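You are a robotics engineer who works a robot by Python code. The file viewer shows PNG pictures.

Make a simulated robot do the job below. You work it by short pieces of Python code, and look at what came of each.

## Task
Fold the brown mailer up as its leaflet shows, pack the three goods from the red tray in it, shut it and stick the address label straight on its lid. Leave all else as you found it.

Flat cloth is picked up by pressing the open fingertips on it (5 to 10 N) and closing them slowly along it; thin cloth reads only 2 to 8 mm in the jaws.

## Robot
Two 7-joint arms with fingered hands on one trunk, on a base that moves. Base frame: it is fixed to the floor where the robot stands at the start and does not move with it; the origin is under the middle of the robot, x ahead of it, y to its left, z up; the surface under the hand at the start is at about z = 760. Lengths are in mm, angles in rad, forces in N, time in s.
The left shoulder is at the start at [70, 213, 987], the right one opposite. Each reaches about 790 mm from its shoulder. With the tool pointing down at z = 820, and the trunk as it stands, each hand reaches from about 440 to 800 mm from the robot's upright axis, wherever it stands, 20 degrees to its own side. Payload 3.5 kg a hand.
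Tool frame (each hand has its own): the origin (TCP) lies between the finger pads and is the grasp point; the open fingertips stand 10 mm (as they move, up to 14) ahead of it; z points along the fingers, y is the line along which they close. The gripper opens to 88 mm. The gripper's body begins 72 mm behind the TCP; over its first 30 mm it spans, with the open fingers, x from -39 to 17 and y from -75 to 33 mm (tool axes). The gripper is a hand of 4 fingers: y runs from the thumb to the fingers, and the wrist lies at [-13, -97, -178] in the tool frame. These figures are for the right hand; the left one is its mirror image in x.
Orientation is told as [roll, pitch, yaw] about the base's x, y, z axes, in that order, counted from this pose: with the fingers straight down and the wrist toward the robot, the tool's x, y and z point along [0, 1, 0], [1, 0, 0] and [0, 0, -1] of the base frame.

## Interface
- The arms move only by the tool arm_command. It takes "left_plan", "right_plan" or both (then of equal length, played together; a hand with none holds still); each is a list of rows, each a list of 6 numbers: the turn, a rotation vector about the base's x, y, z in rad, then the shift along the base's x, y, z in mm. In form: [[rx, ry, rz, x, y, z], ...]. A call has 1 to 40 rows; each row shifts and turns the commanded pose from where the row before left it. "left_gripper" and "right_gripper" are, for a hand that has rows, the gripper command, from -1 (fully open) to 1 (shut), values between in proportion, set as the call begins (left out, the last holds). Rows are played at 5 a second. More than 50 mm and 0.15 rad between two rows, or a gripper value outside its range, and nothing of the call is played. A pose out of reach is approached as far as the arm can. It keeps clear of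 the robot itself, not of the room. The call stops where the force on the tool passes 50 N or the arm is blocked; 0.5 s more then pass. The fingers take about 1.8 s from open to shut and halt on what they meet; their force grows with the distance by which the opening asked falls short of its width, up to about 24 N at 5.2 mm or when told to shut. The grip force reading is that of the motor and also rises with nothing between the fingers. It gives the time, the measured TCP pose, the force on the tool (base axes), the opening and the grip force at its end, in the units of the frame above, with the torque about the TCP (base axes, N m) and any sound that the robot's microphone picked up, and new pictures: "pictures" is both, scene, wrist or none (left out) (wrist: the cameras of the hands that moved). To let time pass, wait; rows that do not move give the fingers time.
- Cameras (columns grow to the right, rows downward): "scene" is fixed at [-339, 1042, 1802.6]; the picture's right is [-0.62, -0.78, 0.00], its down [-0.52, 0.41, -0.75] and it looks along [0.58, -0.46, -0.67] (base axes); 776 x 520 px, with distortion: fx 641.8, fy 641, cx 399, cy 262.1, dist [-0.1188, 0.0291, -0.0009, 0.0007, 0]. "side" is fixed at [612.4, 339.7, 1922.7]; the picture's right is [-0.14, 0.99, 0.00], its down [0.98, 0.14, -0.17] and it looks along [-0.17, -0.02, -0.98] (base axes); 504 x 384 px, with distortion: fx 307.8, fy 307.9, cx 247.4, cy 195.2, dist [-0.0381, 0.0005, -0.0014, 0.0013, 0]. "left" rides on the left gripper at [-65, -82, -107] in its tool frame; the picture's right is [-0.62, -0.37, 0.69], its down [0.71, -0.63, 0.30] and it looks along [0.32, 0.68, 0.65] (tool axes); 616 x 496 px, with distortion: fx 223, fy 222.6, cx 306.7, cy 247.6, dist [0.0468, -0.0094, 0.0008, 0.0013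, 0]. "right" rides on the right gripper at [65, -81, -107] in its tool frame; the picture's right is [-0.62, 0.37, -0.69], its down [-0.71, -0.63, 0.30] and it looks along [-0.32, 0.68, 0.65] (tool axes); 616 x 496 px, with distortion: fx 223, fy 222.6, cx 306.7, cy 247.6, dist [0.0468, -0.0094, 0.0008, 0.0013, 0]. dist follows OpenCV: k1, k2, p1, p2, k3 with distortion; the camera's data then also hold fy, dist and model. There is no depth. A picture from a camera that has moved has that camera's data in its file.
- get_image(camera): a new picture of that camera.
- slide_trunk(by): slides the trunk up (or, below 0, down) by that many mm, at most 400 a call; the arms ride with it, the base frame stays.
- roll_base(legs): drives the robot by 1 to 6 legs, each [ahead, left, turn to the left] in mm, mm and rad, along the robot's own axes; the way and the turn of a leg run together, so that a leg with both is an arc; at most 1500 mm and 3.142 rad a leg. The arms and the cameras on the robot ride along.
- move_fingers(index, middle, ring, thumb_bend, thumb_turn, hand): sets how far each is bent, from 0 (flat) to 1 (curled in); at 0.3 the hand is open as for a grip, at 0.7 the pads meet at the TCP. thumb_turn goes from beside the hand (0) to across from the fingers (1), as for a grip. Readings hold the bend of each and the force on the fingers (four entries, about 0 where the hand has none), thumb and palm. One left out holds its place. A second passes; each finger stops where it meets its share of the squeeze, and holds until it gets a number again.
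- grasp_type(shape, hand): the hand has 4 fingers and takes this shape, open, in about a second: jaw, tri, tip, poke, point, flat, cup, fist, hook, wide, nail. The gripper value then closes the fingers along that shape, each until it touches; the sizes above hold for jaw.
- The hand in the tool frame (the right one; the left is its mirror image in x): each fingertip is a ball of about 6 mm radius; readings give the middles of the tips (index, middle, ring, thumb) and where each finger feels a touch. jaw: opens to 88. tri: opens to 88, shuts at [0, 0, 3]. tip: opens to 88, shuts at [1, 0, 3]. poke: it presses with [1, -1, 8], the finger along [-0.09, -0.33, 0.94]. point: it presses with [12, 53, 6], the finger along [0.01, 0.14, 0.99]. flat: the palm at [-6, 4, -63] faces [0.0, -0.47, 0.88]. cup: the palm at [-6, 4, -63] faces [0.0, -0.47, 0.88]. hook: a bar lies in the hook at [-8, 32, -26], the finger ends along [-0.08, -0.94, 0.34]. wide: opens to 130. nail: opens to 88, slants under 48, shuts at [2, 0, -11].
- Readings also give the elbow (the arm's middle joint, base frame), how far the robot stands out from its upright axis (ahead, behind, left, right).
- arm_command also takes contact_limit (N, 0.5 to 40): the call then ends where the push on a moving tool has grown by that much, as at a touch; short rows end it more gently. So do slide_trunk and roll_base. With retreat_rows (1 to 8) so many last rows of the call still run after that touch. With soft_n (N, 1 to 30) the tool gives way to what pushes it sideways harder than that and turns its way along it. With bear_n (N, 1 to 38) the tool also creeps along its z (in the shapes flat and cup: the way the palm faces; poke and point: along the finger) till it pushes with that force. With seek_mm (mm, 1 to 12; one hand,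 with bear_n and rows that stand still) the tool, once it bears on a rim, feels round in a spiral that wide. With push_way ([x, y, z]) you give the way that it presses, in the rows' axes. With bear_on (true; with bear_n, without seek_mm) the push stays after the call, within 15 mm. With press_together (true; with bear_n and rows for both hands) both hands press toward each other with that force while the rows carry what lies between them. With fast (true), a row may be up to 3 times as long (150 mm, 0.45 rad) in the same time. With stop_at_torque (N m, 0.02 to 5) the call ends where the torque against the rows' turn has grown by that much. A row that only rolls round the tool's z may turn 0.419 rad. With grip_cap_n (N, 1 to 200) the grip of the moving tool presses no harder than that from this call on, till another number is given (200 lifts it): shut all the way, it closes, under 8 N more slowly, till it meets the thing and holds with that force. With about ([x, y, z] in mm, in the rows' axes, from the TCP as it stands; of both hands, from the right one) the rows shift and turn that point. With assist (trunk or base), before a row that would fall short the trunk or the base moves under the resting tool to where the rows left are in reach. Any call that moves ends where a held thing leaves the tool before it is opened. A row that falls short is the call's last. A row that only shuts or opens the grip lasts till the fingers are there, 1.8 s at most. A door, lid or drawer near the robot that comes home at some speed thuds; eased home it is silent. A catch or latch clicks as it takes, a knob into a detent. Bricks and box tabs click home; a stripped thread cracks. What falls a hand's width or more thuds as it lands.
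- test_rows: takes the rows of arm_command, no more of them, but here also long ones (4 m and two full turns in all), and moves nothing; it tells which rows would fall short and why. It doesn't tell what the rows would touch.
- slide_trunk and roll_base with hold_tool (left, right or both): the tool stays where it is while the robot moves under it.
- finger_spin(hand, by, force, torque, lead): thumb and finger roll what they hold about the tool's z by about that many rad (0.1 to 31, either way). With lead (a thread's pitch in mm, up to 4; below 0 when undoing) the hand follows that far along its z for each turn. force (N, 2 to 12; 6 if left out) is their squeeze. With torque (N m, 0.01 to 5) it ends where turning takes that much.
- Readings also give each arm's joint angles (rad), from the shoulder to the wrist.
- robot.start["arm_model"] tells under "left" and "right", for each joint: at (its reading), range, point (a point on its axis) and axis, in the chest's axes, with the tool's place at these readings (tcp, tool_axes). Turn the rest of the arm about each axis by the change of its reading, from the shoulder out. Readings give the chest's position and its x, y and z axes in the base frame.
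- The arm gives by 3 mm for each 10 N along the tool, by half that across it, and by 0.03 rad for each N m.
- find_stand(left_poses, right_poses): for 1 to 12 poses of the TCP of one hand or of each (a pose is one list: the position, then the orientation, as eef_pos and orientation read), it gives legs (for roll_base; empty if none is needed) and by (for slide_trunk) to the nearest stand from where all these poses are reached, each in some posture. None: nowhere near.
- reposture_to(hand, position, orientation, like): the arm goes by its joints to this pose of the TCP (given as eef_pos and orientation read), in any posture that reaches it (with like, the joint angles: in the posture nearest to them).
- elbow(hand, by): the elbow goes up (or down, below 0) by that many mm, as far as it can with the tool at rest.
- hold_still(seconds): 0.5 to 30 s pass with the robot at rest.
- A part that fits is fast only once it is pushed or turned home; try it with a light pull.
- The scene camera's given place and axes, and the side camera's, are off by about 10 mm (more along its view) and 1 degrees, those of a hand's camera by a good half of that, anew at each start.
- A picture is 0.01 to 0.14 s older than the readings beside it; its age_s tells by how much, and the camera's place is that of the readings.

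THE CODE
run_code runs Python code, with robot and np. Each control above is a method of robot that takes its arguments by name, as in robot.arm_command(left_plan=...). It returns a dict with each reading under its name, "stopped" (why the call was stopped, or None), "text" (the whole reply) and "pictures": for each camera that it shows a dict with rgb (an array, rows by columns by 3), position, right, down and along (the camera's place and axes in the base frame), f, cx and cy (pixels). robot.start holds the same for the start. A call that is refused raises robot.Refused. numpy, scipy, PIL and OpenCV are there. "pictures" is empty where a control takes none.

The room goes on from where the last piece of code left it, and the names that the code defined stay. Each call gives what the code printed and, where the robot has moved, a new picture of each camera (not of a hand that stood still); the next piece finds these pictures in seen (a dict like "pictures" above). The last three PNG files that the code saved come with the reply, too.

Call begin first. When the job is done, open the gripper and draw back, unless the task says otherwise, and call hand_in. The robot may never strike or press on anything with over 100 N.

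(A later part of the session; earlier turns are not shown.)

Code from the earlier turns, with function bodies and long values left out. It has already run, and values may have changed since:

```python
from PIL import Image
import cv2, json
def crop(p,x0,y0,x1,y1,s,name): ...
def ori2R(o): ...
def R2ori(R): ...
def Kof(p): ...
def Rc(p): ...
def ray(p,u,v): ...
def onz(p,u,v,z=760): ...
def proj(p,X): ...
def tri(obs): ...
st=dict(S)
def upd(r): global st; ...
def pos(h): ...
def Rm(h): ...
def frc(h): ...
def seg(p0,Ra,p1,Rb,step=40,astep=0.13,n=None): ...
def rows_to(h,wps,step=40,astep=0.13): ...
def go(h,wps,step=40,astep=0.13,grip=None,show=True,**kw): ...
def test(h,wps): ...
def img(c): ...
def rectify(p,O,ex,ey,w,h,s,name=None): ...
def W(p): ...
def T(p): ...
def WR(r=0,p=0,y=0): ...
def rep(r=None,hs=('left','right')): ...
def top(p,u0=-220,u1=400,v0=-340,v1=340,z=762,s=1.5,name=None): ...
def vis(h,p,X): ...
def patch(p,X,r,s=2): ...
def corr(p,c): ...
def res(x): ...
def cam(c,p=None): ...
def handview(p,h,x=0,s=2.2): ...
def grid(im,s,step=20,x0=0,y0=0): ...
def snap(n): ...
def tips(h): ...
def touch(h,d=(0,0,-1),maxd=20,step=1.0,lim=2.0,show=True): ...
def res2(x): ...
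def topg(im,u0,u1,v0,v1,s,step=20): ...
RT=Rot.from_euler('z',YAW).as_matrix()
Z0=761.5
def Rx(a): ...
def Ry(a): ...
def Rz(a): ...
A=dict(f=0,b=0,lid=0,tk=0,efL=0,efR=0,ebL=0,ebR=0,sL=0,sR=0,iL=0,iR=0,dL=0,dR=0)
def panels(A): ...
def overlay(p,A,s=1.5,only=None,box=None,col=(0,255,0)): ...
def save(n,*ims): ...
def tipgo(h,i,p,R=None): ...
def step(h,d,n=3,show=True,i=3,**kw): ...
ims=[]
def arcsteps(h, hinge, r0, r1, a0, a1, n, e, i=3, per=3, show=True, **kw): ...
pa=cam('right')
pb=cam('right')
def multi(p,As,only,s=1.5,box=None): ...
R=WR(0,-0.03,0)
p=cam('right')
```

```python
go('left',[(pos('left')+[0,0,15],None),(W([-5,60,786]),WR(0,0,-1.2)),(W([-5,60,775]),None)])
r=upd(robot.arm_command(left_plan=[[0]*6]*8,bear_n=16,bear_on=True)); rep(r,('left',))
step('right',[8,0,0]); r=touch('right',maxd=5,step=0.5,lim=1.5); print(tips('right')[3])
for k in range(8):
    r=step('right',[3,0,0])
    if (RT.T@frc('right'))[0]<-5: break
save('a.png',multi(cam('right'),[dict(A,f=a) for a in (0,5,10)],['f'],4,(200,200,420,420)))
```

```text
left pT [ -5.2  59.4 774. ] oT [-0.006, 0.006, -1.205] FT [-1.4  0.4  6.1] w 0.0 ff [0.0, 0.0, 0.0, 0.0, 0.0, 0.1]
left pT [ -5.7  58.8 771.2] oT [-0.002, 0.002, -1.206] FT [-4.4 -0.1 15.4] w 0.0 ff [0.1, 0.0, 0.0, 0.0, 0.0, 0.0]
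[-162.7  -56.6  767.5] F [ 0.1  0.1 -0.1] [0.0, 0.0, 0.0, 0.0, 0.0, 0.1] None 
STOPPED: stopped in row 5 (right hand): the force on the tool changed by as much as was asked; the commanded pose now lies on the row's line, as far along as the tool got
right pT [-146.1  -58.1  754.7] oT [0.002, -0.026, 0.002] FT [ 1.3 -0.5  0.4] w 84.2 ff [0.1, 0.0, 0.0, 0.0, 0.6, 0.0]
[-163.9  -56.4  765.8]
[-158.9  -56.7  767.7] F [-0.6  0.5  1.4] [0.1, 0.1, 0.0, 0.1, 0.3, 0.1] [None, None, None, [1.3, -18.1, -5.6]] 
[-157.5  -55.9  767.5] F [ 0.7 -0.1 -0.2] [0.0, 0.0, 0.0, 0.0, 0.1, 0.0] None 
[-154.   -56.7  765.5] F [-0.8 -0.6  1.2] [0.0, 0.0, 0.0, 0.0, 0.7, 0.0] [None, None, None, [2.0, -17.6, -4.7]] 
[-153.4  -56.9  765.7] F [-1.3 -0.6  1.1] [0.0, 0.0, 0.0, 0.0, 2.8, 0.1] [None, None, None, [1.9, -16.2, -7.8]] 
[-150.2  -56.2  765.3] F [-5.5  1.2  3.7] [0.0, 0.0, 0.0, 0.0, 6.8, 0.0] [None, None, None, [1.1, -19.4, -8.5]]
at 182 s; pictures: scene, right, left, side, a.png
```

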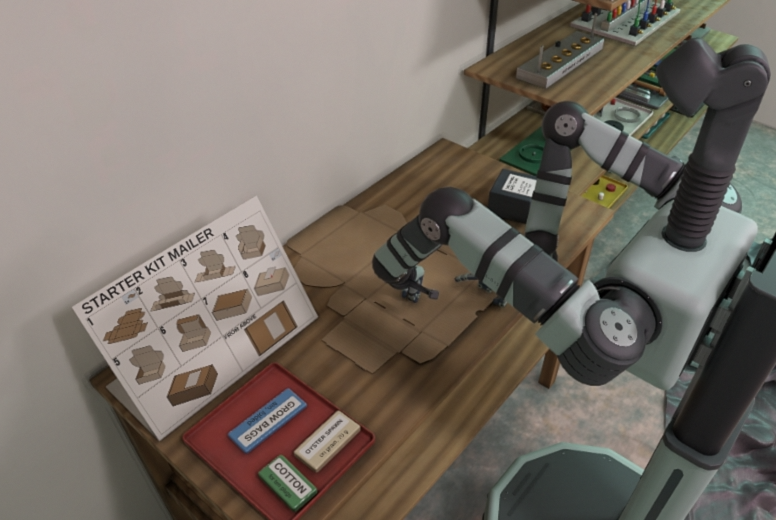

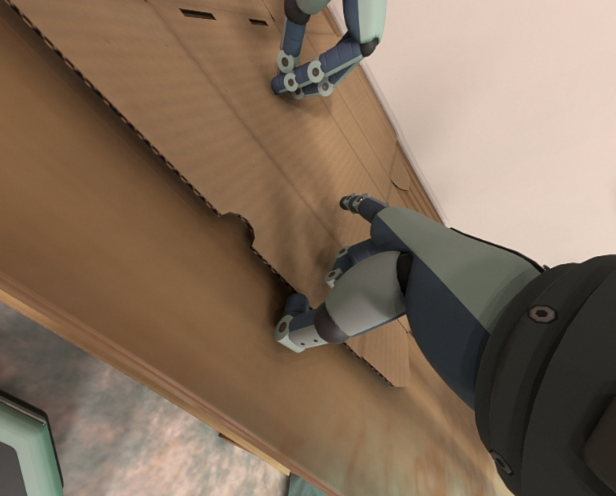

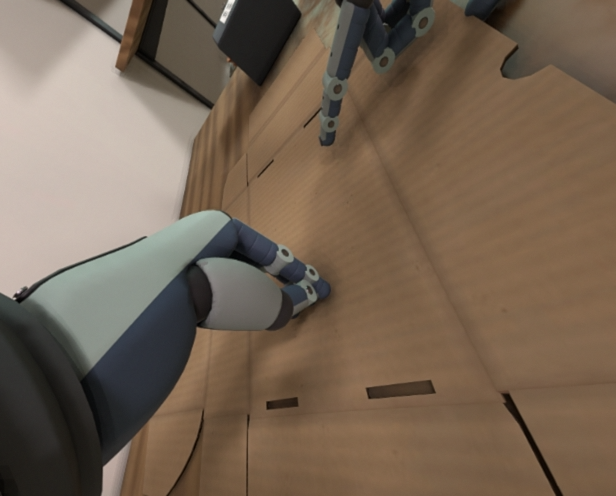

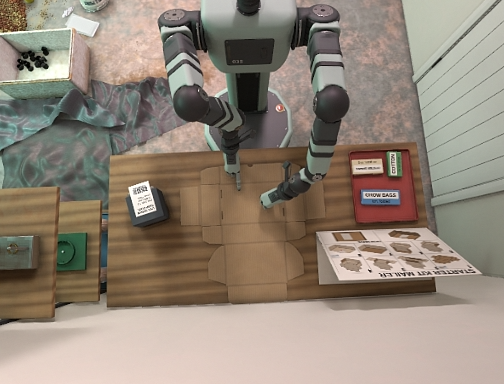

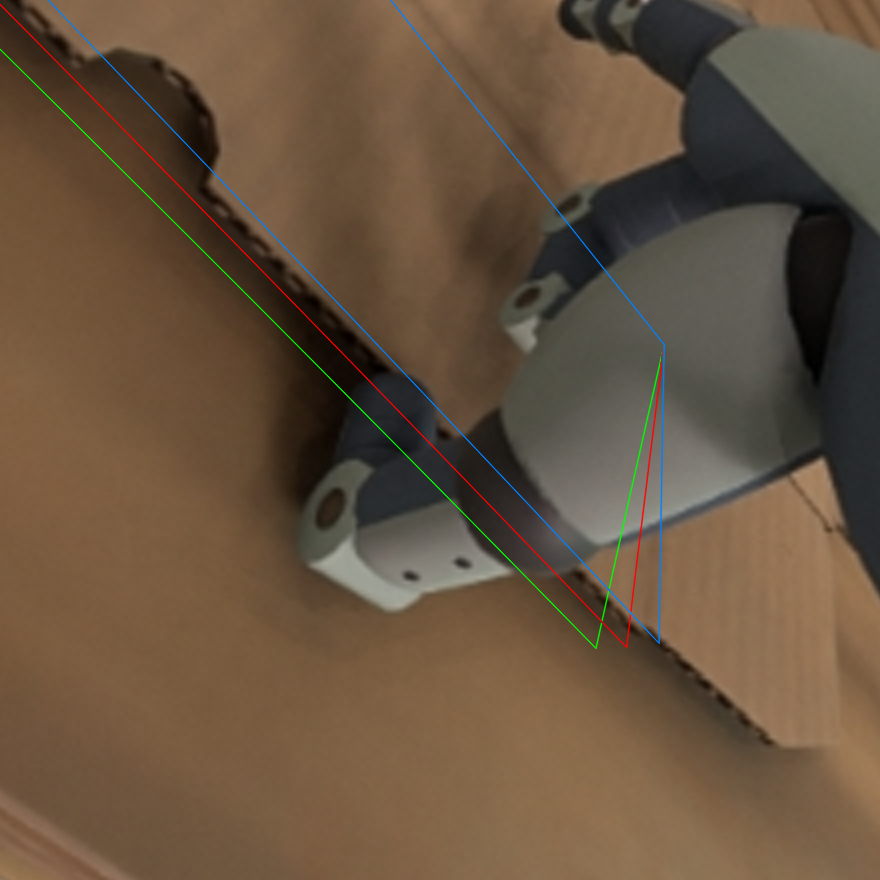

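```python
ims=[]
for d in ([3,0,2],[3,0,4],[3,0,6],[4,0,7]):
    step('right',d); ims.append(overlay(cam('right'),A,2.2,only=['f'],box=(200,200,400,420)))
    if (RT.T@frc('right'))[0]<-14: break
save('a.png',*ims); rep(None,('left',))
```

```text
[-152.   -57.8  767. ] F [-6.   0.4 -0.2] [0.0, 0.0, 0.0, 0.0, 5.9, 0.0] [None, None, None, [1.4, -17.8, -9.7]] 
[-148.8  -57.1  771.2] F [-8.  -0.1  1.4] [0.1, 0.0, 0.0, 0.0, 7.9, 0.0] [None, None, None, [1.0, -19.5, -9.9]] 
[-150.3  -57.2  774.9] F [-10.9   0.9   0.3] [0.0, 0.1, 0.1, 0.1, 10.3, 0.0] [None, None, None, [1.3, -20.4, -9.0]] 
[-147.3  -55.9  781.5] F [-13.7  -0.6   1.7] [0.0, 0.1, 0.0, 0.1, 14.0, 0.1] [None, None, None, [2.0, -22.2, -7.8]] 
left pT [ -5.6  58.7 771.2] oT [-0.001, 0.001, -1.206] FT [-1.3 -2.3 15.7] w 0.0 ff [0.0, 0.0, 0.1, 0.0, 0.0, 0.0]
at 186 s; pictures: scene, right, side, a.png
```

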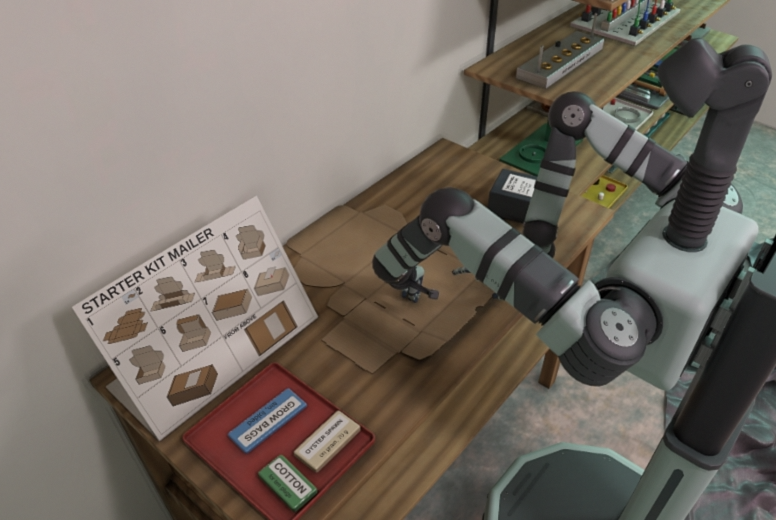

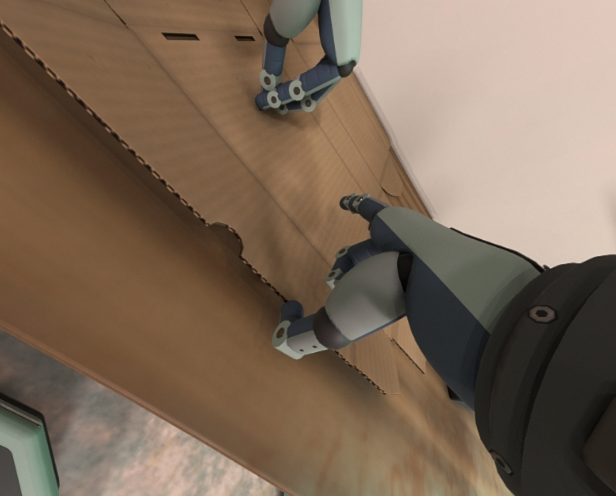

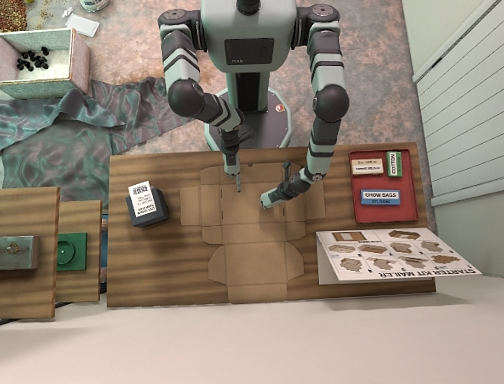

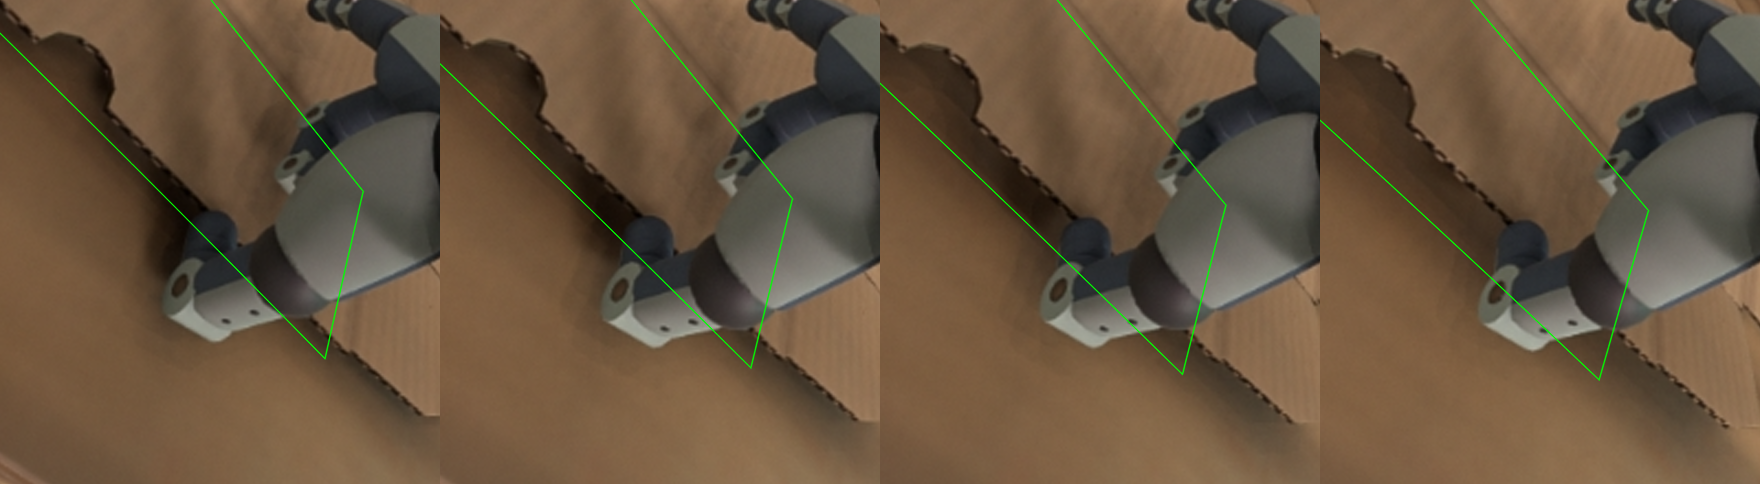

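```python
ims=[]
for d in ([-2,0,10],[2,0,9],[5,0,8],[7,0,7]):
    step('right',d); ims.append(overlay(cam('right'),A,2.2,only=['f'],box=(200,200,400,420)))
    if (RT.T@frc('right'))[0]<-16: break
save('a.png',*ims); rep(None,('left',))
```

```text
[-144.9  -56.9  793.7] F [-6.7  0.1  0.2] [0.0, 0.0, 0.0, 0.0, 11.2, 0.0] [None, None, None, [-0.3, -19.9, -5.8]] 
[-140.6  -57.4  802.5] F [-5.   0.3 -2.1] [0.0, 0.0, 0.0, 0.0, 7.7, 0.1] [None, None, None, [-1.1, -19.4, -4.7]] 
[-136.4  -55.9  809.2] F [-4.3  0.8 -2.3] [0.1, 0.0, 0.0, 0.0, 7.2, 0.0] [None, None, None, [-1.2, -18.5, -4.4]] 
[-131.1  -56.9  815.7] F [-5.   1.  -0.3] [0.0, 0.0, 0.0, 0.0, 9.8, 0.0] [None, None, None, [0.3, -19.8, -4.8]] 
left pT [ -5.4  58.8 771.1] oT [-0.001, 0.002, -1.206] FT [-3.5 -1.4 17.2] w 0.0 ff [0.1, 0.0, 0.0, 0.0, 0.0, 0.0]
at 190 s; pictures: scene, right, side, a.png
```

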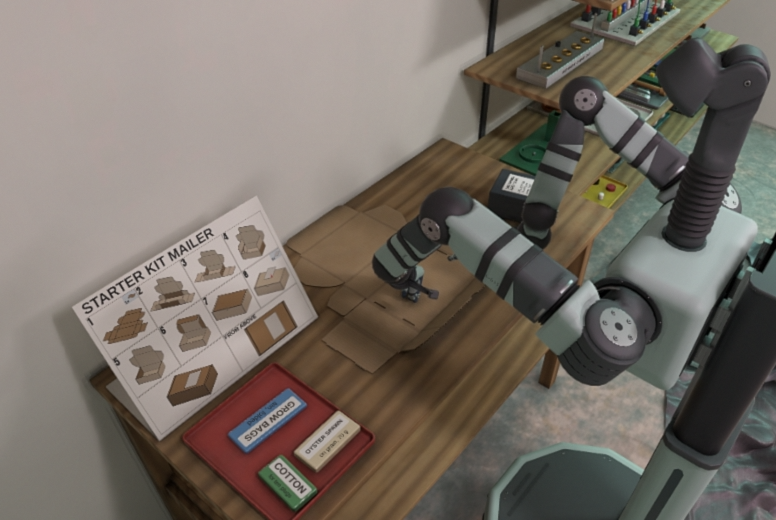

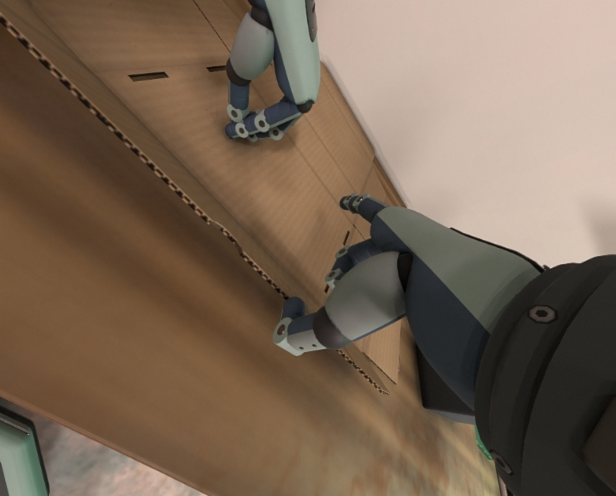

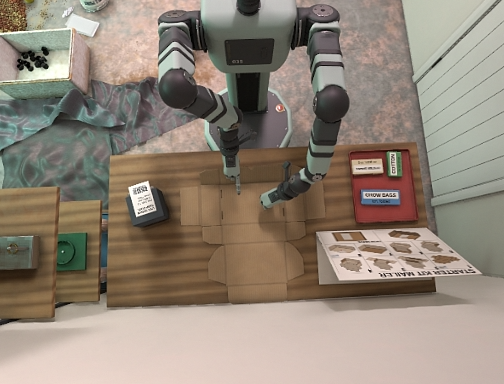

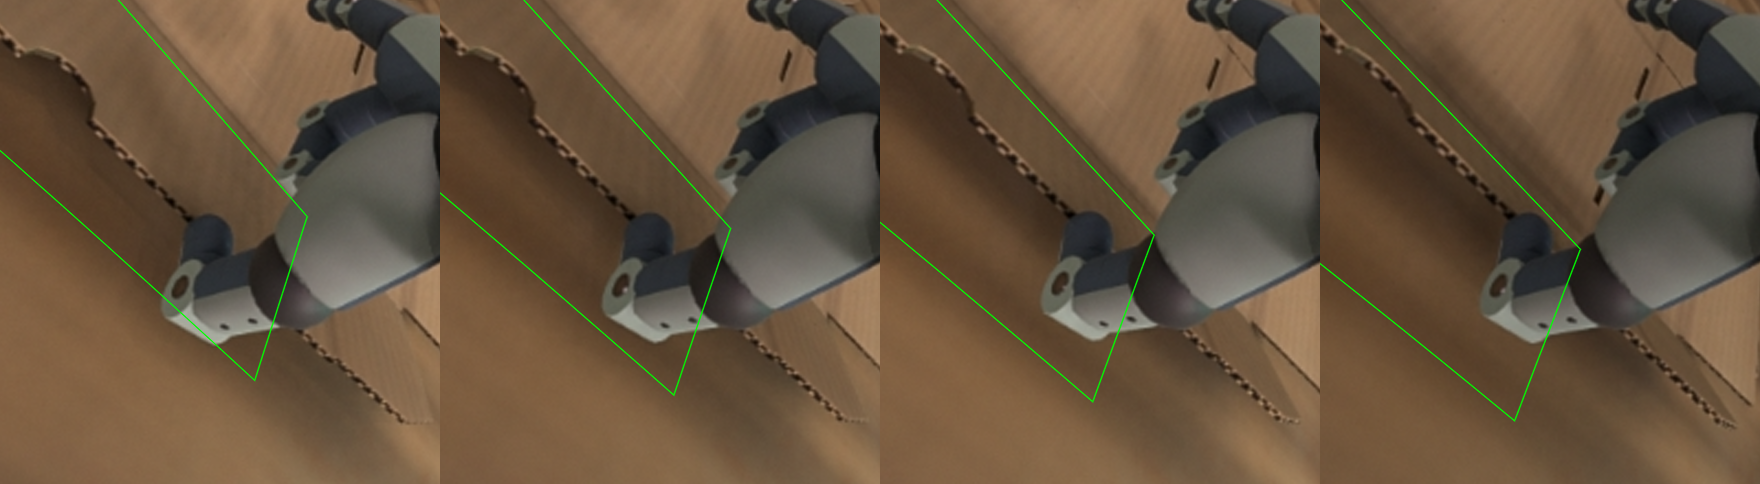

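```python
step('right',[-12,0,-4]); step('right',[-14,0,-6]);step('right',[-12,0,0]); upd(robot.hold_still(seconds=1))
save('a.png',multi(cam('right'),[dict(A,f=a) for a in (10,20,30)],['f'],2,(0,0,450,450)),multi(cam('left'),[dict(A,f=a) for a in (10,20,30)],['f'],2,(250,0,616,450)))
```

```text
[-137.   -57.2  812.1] F [-1.4 -0.3 -2.1] [0.0, 0.0, 0.0, 0.0, 2.8, 0.1] [None, None, None, [-1.4, -15.0, -5.4]] 
[-148.7  -58.   809.8] F [-0.1 -0.5  0.2] [0.1, 0.1, 0.1, 0.0, 0.0, 0.1] None 
[-161.5  -58.3  808.7] F [-0.2  0.5  1.2] [0.0, 0.1, 0.1, 0.0, 0.0, 0.1] None
at 194 s; pictures: scene, right, side, a.png
```

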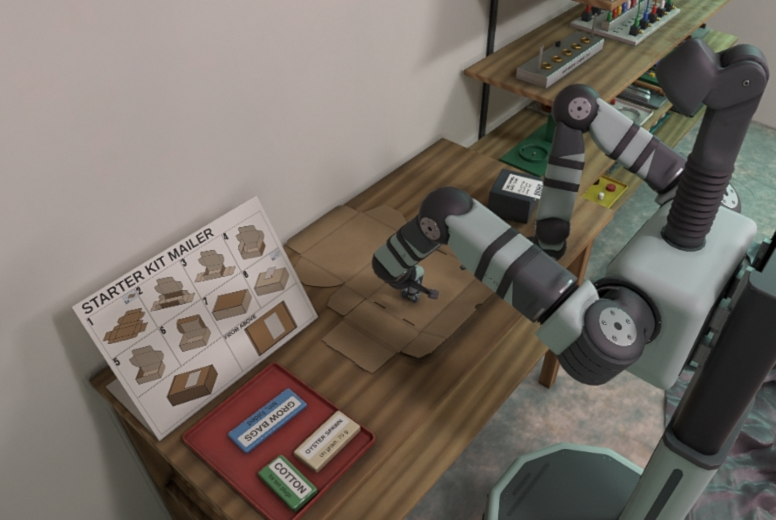

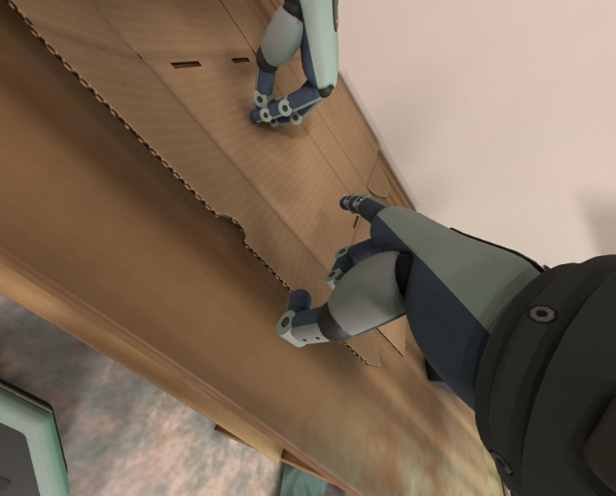

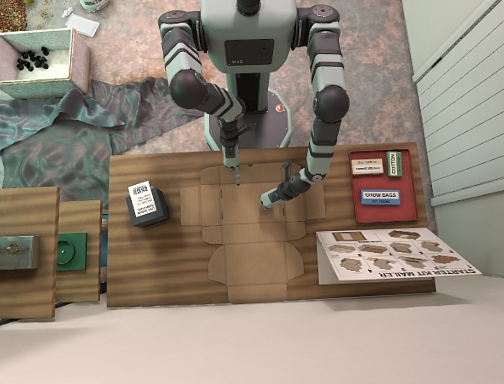

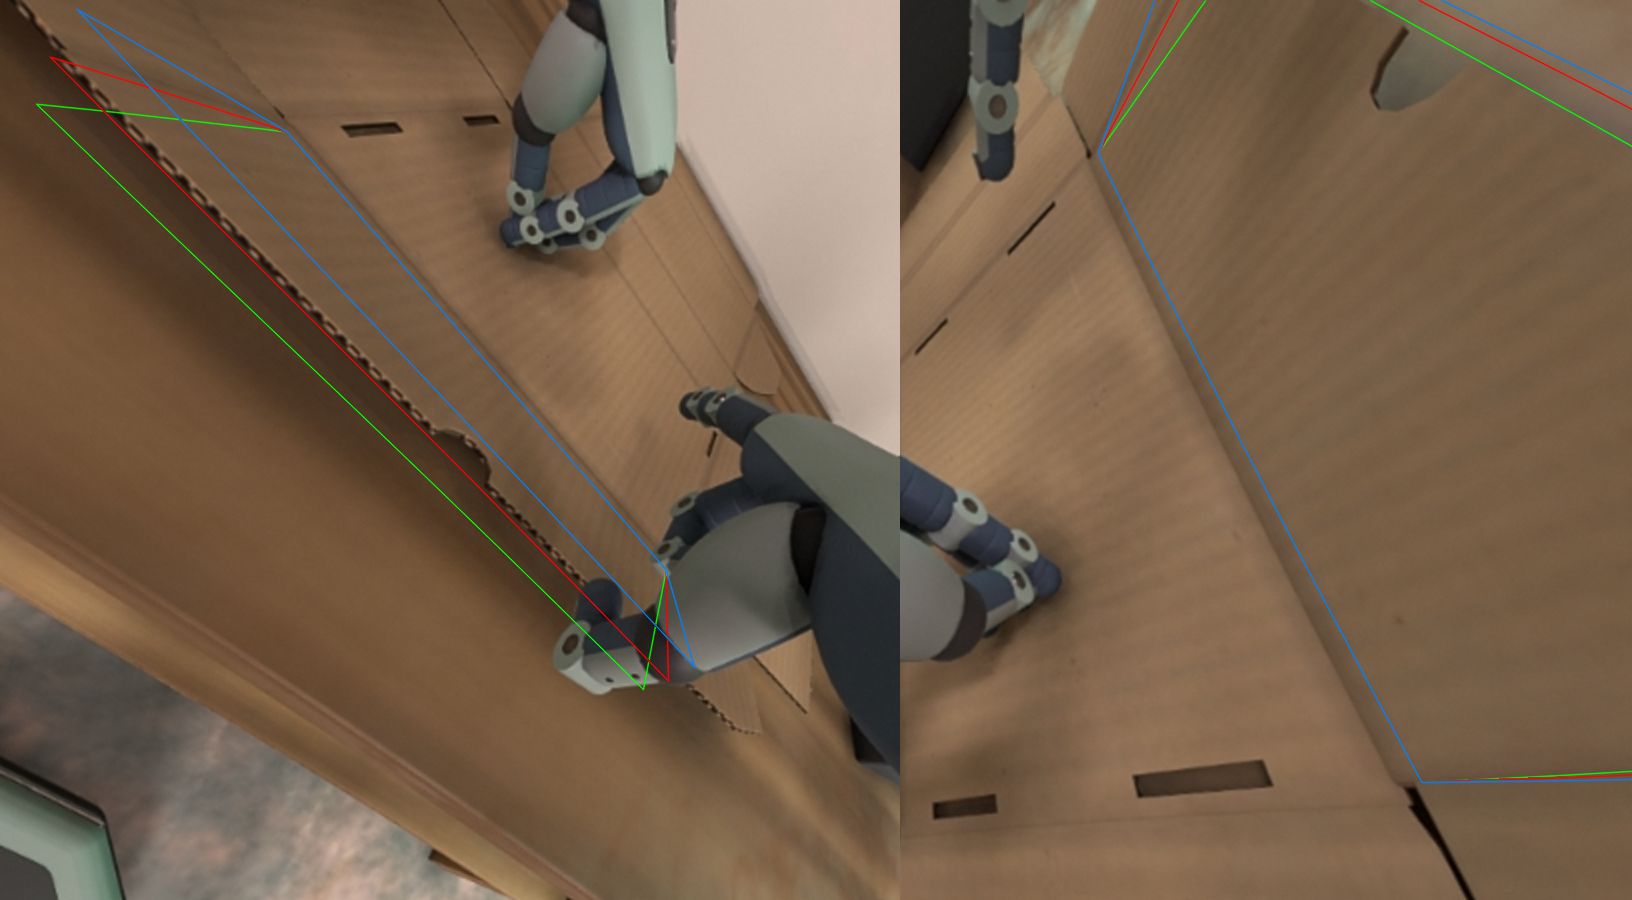

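```python
upd(robot.move_fingers(hand='right',middle=0,ring=0)); upd(robot.hold_still(seconds=2)); print(st['right_fingertips'])
TH=np.array([1.4,-18.2,-13.0])
def pt(h,tl,p,R=None):
    R=Rm(h) if R is None else R
    return (W(p)-R@np.array(tl,float),R)
def onarc(hp,e,th,r,off=8):
    t=np.radians(th); e=np.array(e,float); z=np.array([0,0,1.])
    return np.array(hp,float)+r*(np.cos(t)*e+np.sin(t)*z)+off*(np.sin(t)*e-np.cos(t)*z)
R=WR(0,-0.03,0); hp=[-76,-50,Z0]
go('right',[pt('right',TH,[-165,-50,773],R)],step=15)
go('right',[pt('right',TH,onarc(hp,[-1,0,0],19,62),R)],step=8,contact_limit=6)
for ths in ((28,36,44),(52,60,68),(76,84,92),(98,104,109,114)):
    r=go('right',[pt('right',TH,onarc(hp,[-1,0,0],t,61),R) for t in ths],step=5,contact_limit=12,show=False)
    print(ths[-1],tips('right')[3],RT.T@frc('right'),st['right_finger forces'],r.get('right_touch'),r['stopped'])
    if r['stopped']: break
save('a.png',multi(cam('right'),[dict(A,f=a) for a in (90,110)],['f'],2,(0,0,450,496)),multi(cam('left'),[dict(A,f=a) for a in (90,110)],['f'],2,(250,0,616,496)))
```

```text
[[9.9, 80.7, -21.1], [-9.6, 65.8, -6.3], [-24.7, 57.0, -10.4], [1.3, -18.6, -11.6]]
right pT [-145.3  -50.   762.1] oT [-0.004, -0.031, 0.001] FT [ 0.4 -0.3  0.8] w 84.0 ff [0.1, 0.1, 0.1, 0.0, 0.0, 0.1]
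right pT [-119.7  -51.4  761.9] oT [-0.004, -0.031, 0.001] FT [-0.7  0.   0.4] w 84.0 ff [0.0, 0.1, 0.0, 0.1, 0.0, 0.0]
44 [-127.4  -52.7  794.3] [-1.7 -0.6 -3.5] [0.1, 0.1, 0.0, 0.0, 3.6, 0.0] [None, None, None, [2.1, -16.2, -14.4]] None
68 [-107.7  -49.3  810.7] [-3.3 -1.2 -3.9] [0.1, 0.1, 0.1, 0.1, 4.8, 0.0] [None, None, None, [1.4, -15.4, -12.2]] None
92 [-82.6 -49.2 821.2] [-4.5 -0.5 -2.9] [0.1, 0.1, 0.1, 0.0, 4.0, 0.0] [None, None, None, [1.7, -14.5, -11.1]] None
114 [-59.5 -49.1 820.8] [-4.6 -0.3 -0.3] [0.0, 0.0, 0.0, 0.0, 4.2, 0.0] [None, None, None, [0.2, -15.7, -2.6]] None
at 206 s; pictures: scene, right, side, a.png
```

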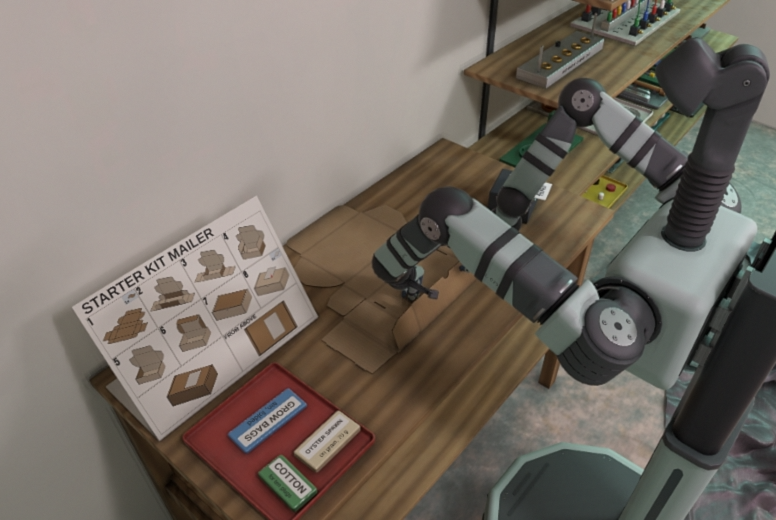

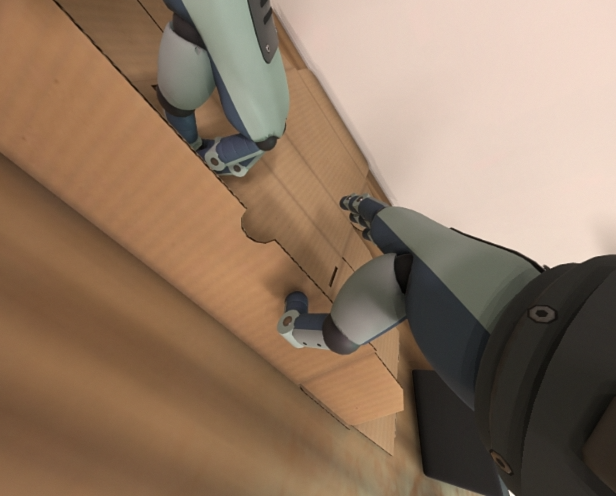

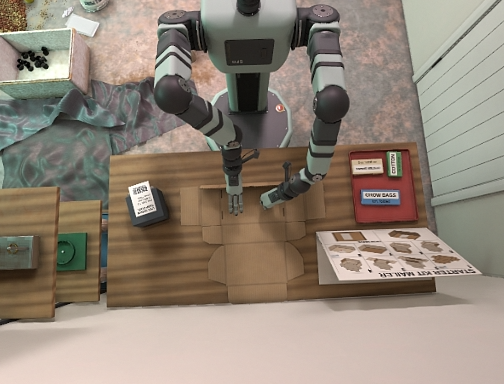

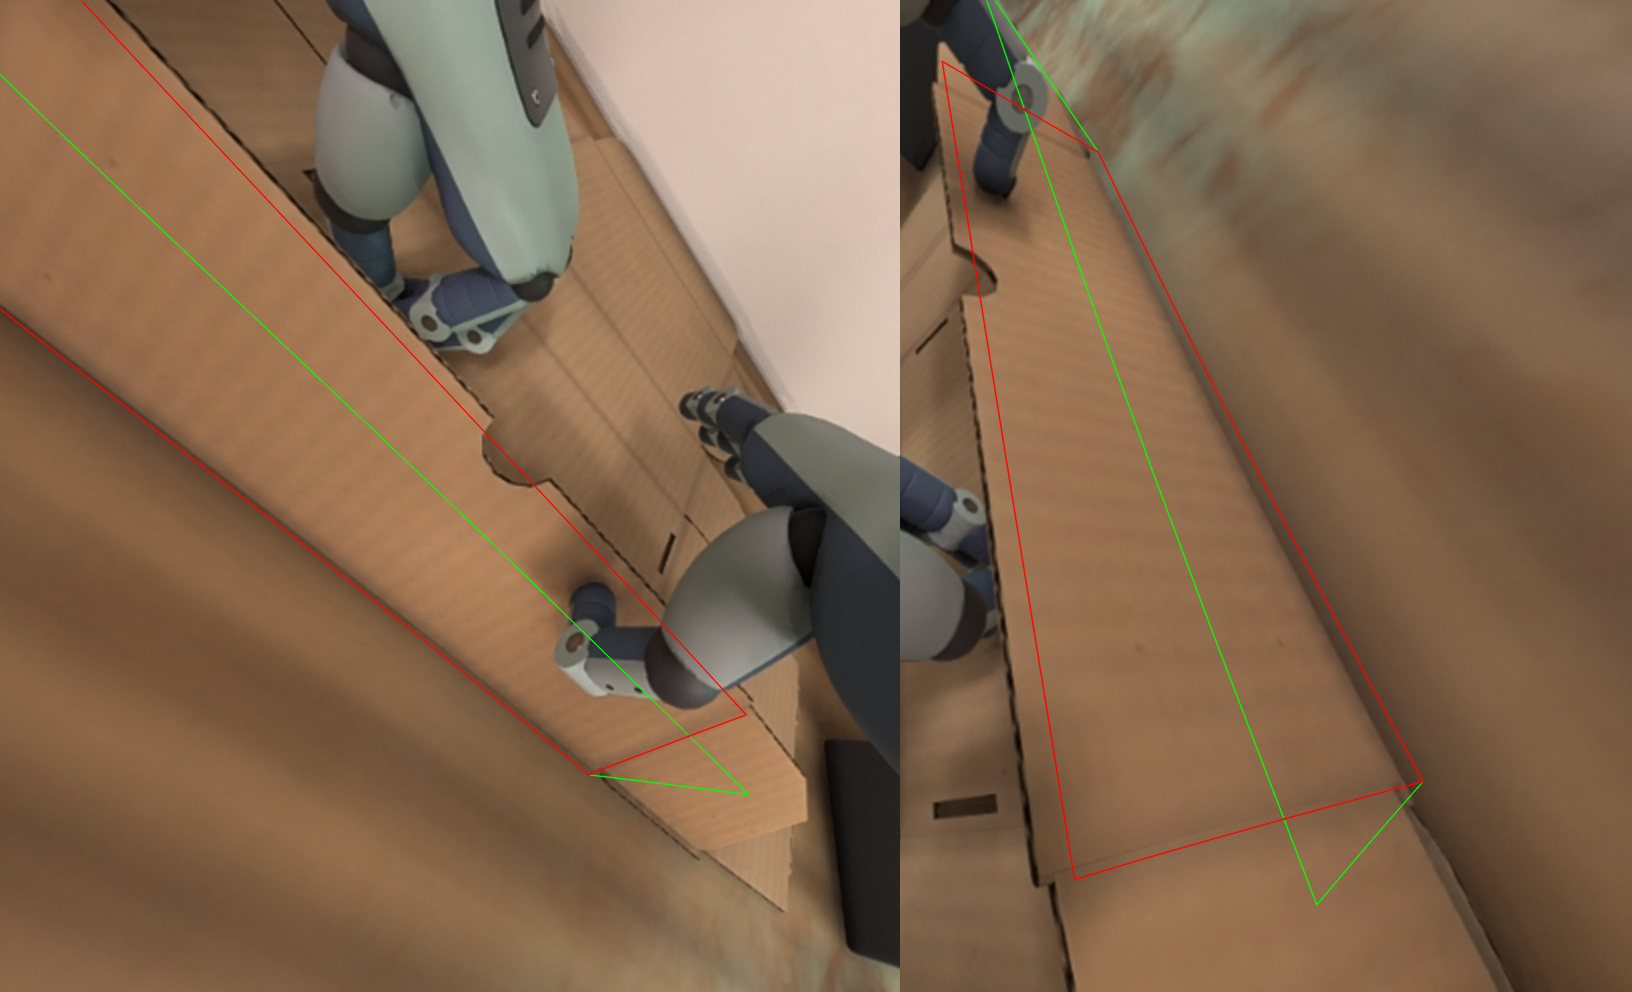

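```python
r=go('right',[pt('right',TH,onarc(hp,[-1,0,0],t,61),R) for t in (105,95,85,75)]+[pt('right',TH,[-125,-50,830],R)],step=8)
upd(robot.hold_still(seconds=1))
save('a.png',multi(cam('right'),[dict(A,f=a) for a in (70,80,90)],['f'],2,(0,0,450,496)),multi(cam('left'),[dict(A,f=a) for a in (70,80,90)],['f'],2,(250,0,616,496)))
```

```text
right pT [-104.4  -51.1  815.7] oT [0.002, -0.031, 0.001] FT [-0.5  0.7  0.3] w 84.0 ff [0.0, 0.1, 0.0, 0.0, 0.1, 0.0]
at 210 s; pictures: scene, right, side, a.png
```

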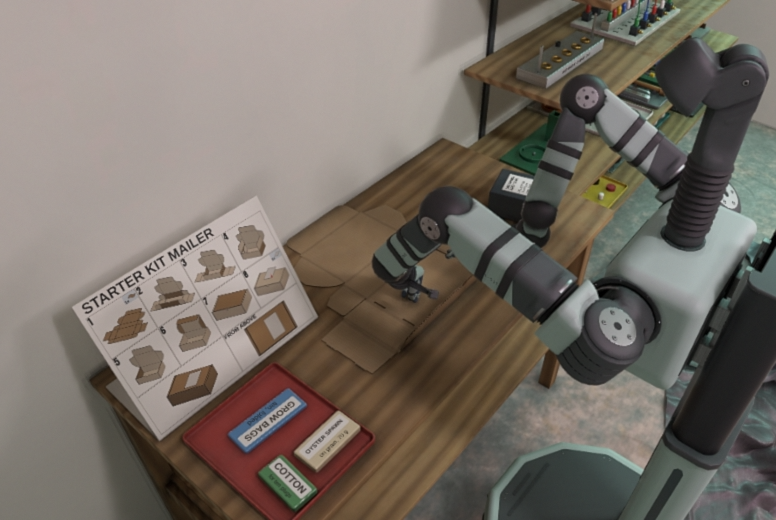

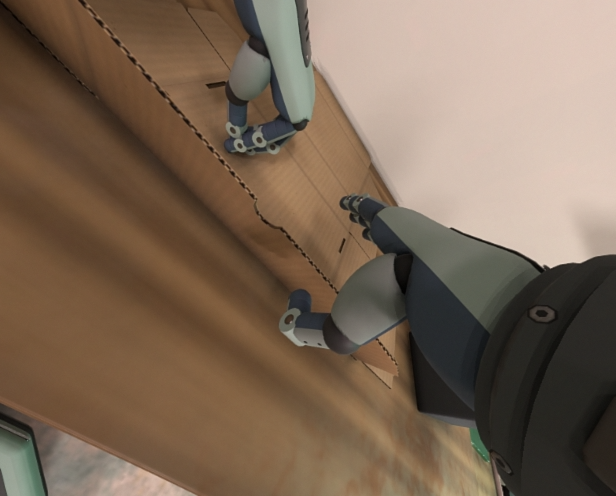

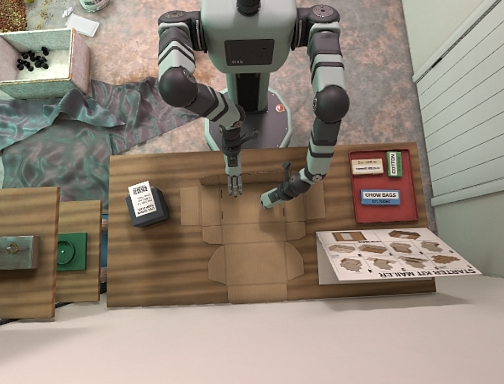

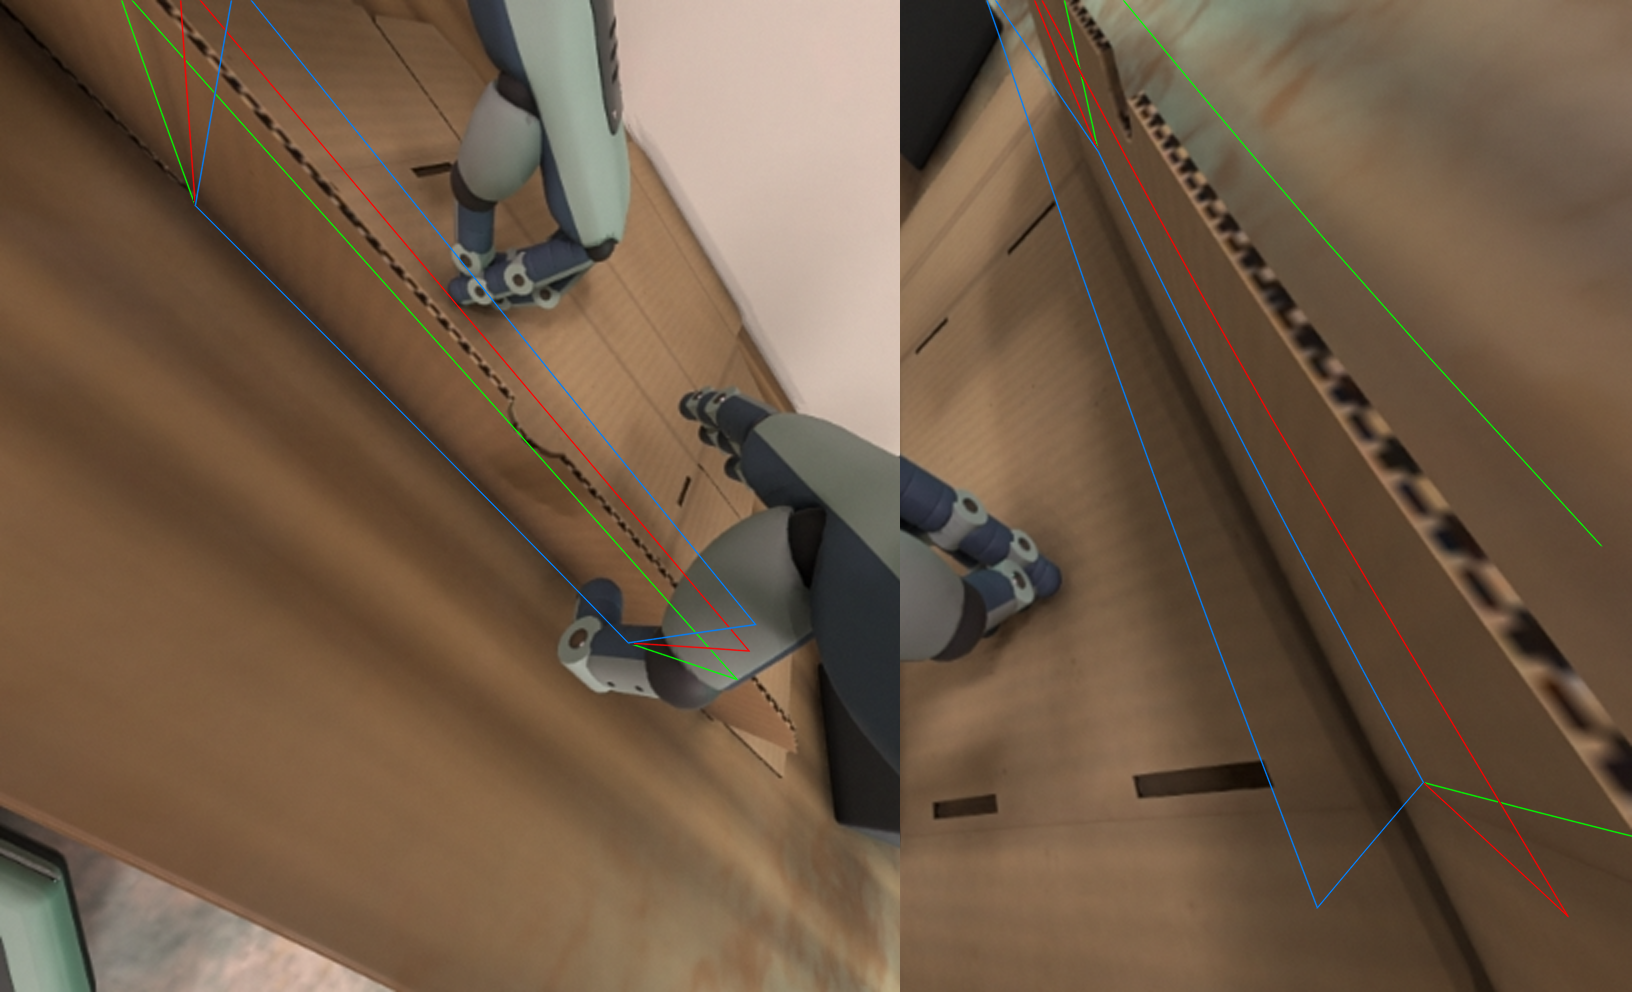

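```python
go('left',[(pos('left')+[0,0,15],None),(W([25,60,786]),WR(0,0,-1.2)),(W([25,60,777]),None)],show=False)
r=upd(robot.arm_command(left_plan=[[0]*6]*8,bear_n=16,bear_on=True)); rep(r,('left',))
r=go('right',[pt('right',TH,onarc(hp,[-1,0,0],68,61),R)],step=10,show=False)
for ths in ((76,84,92,100,108),(114,120,126,131,135)):
    r=go('right',[pt('right',TH,onarc(hp,[-1,0,0],t,61),R) for t in ths],step=5,contact_limit=12,show=False)
    print(ths[-1],tips('right')[3],RT.T@frc('right'),st['right_finger forces'],r.get('right_touch'),r['stopped'])
    if r['stopped']: break
upd(robot.hold_still(seconds=1.5)); print(RT.T@frc('right'),st['right_finger forces'])
pa=cam('left')
r=go('right',[pt('right',TH,onarc(hp,[-1,0,0],t,61),R) for t in (125,115,105,95,85)]+[pt('right',TH,[-115,-50,830],R)],step=8)
upd(robot.hold_still(seconds=1))
save('a.png',multi(pa,[dict(A,f=a) for a in (125,135)],['f'],1.3,(250,0,616,496)),multi(cam('right'),[dict(A,f=a) for a in (80,90,100)],['f'],1.3,(0,0,450,496)),multi(cam('left'),[dict(A,f=a) for a in (80,90,100)],['f'],1.3,(250,0,616,496)))
```

```text
left pT [ 25.4  62.3 771. ] oT [-0.001, 0.004, -1.197] FT [-3.5  1.6 18.4] w 0.0 ff [0.1, 0.1, 0.1, 0.1, 0.0, 0.0]
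108 [-66.2 -50.5 821.5] [-2.8  0.4  0. ] [0.0, 0.0, 0.0, 0.1, 3.2, 0.0] [None, None, None, [0.3, -15.4, -4.9]] None
135 [-39.1 -50.  808.7] [-6.3 -1.2  3. ] [0.1, 0.0, 0.0, 0.0, 6.1, 0.0] [None, None, None, [-1.6, -14.9, -3.7]] None
[-4.5 -0.5  3.1] [0.0, 0.0, 0.0, 0.1, 5.6, 0.0]
right pT [-94.1 -51.  817.5] oT [0.001, -0.032, 0.002] FT [-0.5 -1.1  0.5] w 84.1 ff [0.0, 0.0, 0.1, 0.0, 0.1, 0.0]
at 224 s; pictures: scene, right, left, side, a.png
```

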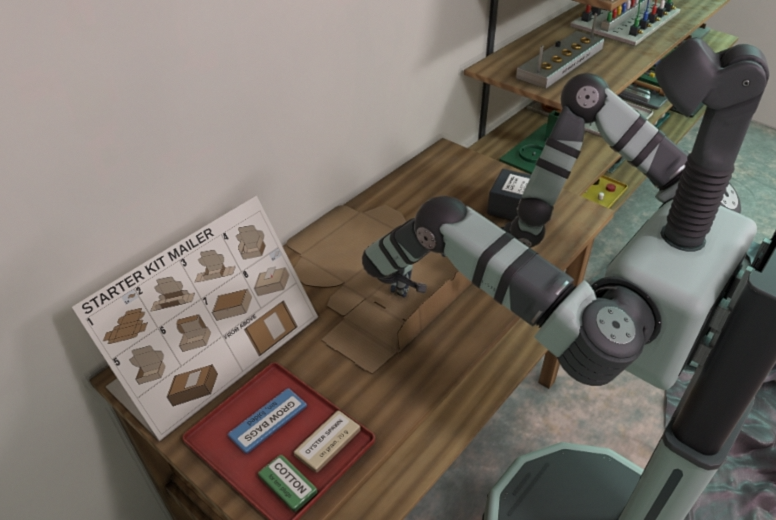

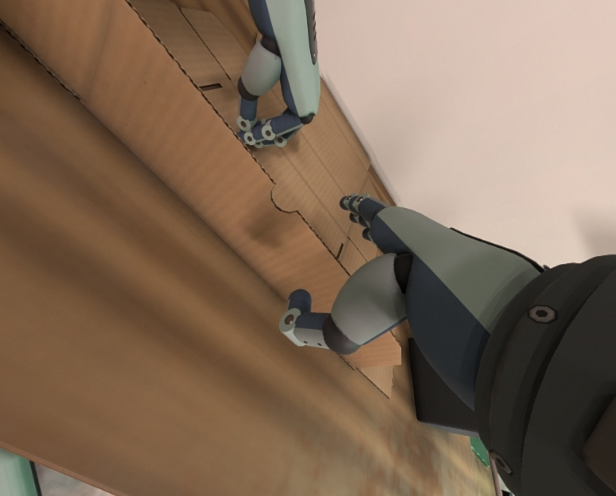

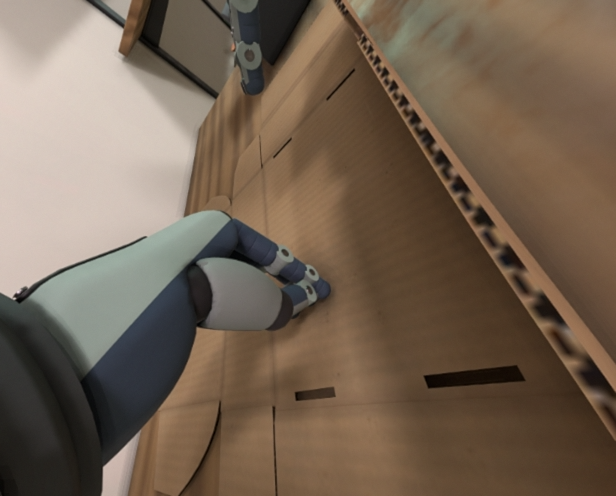

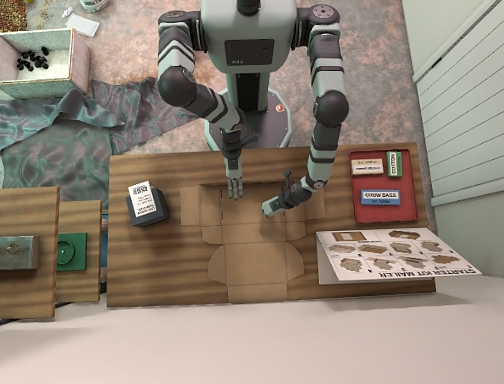

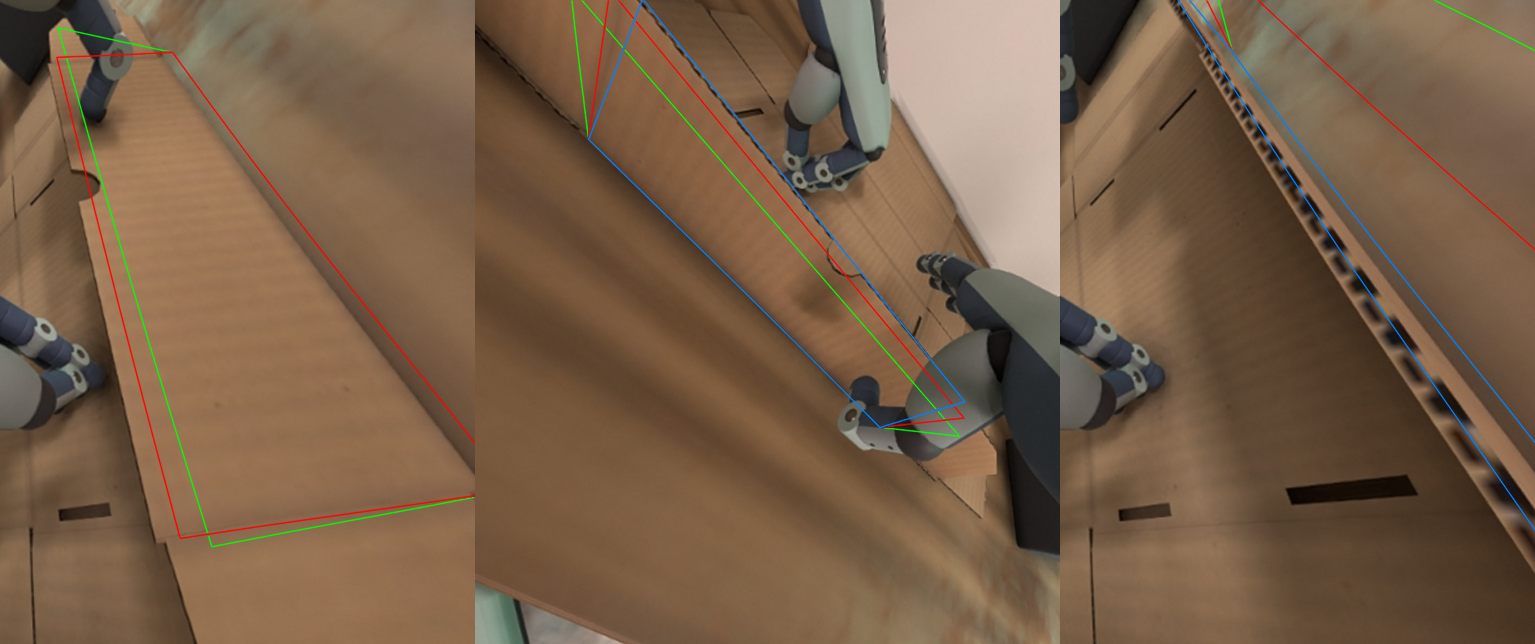

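```python
A['f']=96
go('right',[(W([-100,-60,900]),None),(W([-20,-330,960]),WR(0,0.1,-0.2))])
upd(robot.grasp_type(shape='jaw',hand='right'))
go('left',[(pos('left')+[0,0,110],None),(W([-60,380,960]),WR(0,0.2,0.2))],grip=0.3)
upd(robot.hold_still(seconds=1))
pr=cam('right');pl=cam('left');ps=cam('side');pc=cam('scene')
ims=[topg(top(p,-230,380,-560,720,760,1.2),-230,380,-560,720,1.2,40) for p in (ps,pc)]
Image.fromarray(np.vstack(ims)).save('a.png')
```

```text
right pT [ -22.9 -330.4  958.7] oT [0.003, 0.095, -0.206] FT [-0.4  0.8  0.4] w 84.1 ff [0.0, 0.1, 0.0, 0.0, 0.1, 0.1]
left pT [-62.8 379.5 952.6] oT [-0.015, 0.205, 0.195] FT [-0.4  0.4  0. ] w 29.9 ff [0.1, 0.1, 0.0, 0.1, 0.0, 0.0]
at 233 s; pictures: scene, right, left, side, a.png
```

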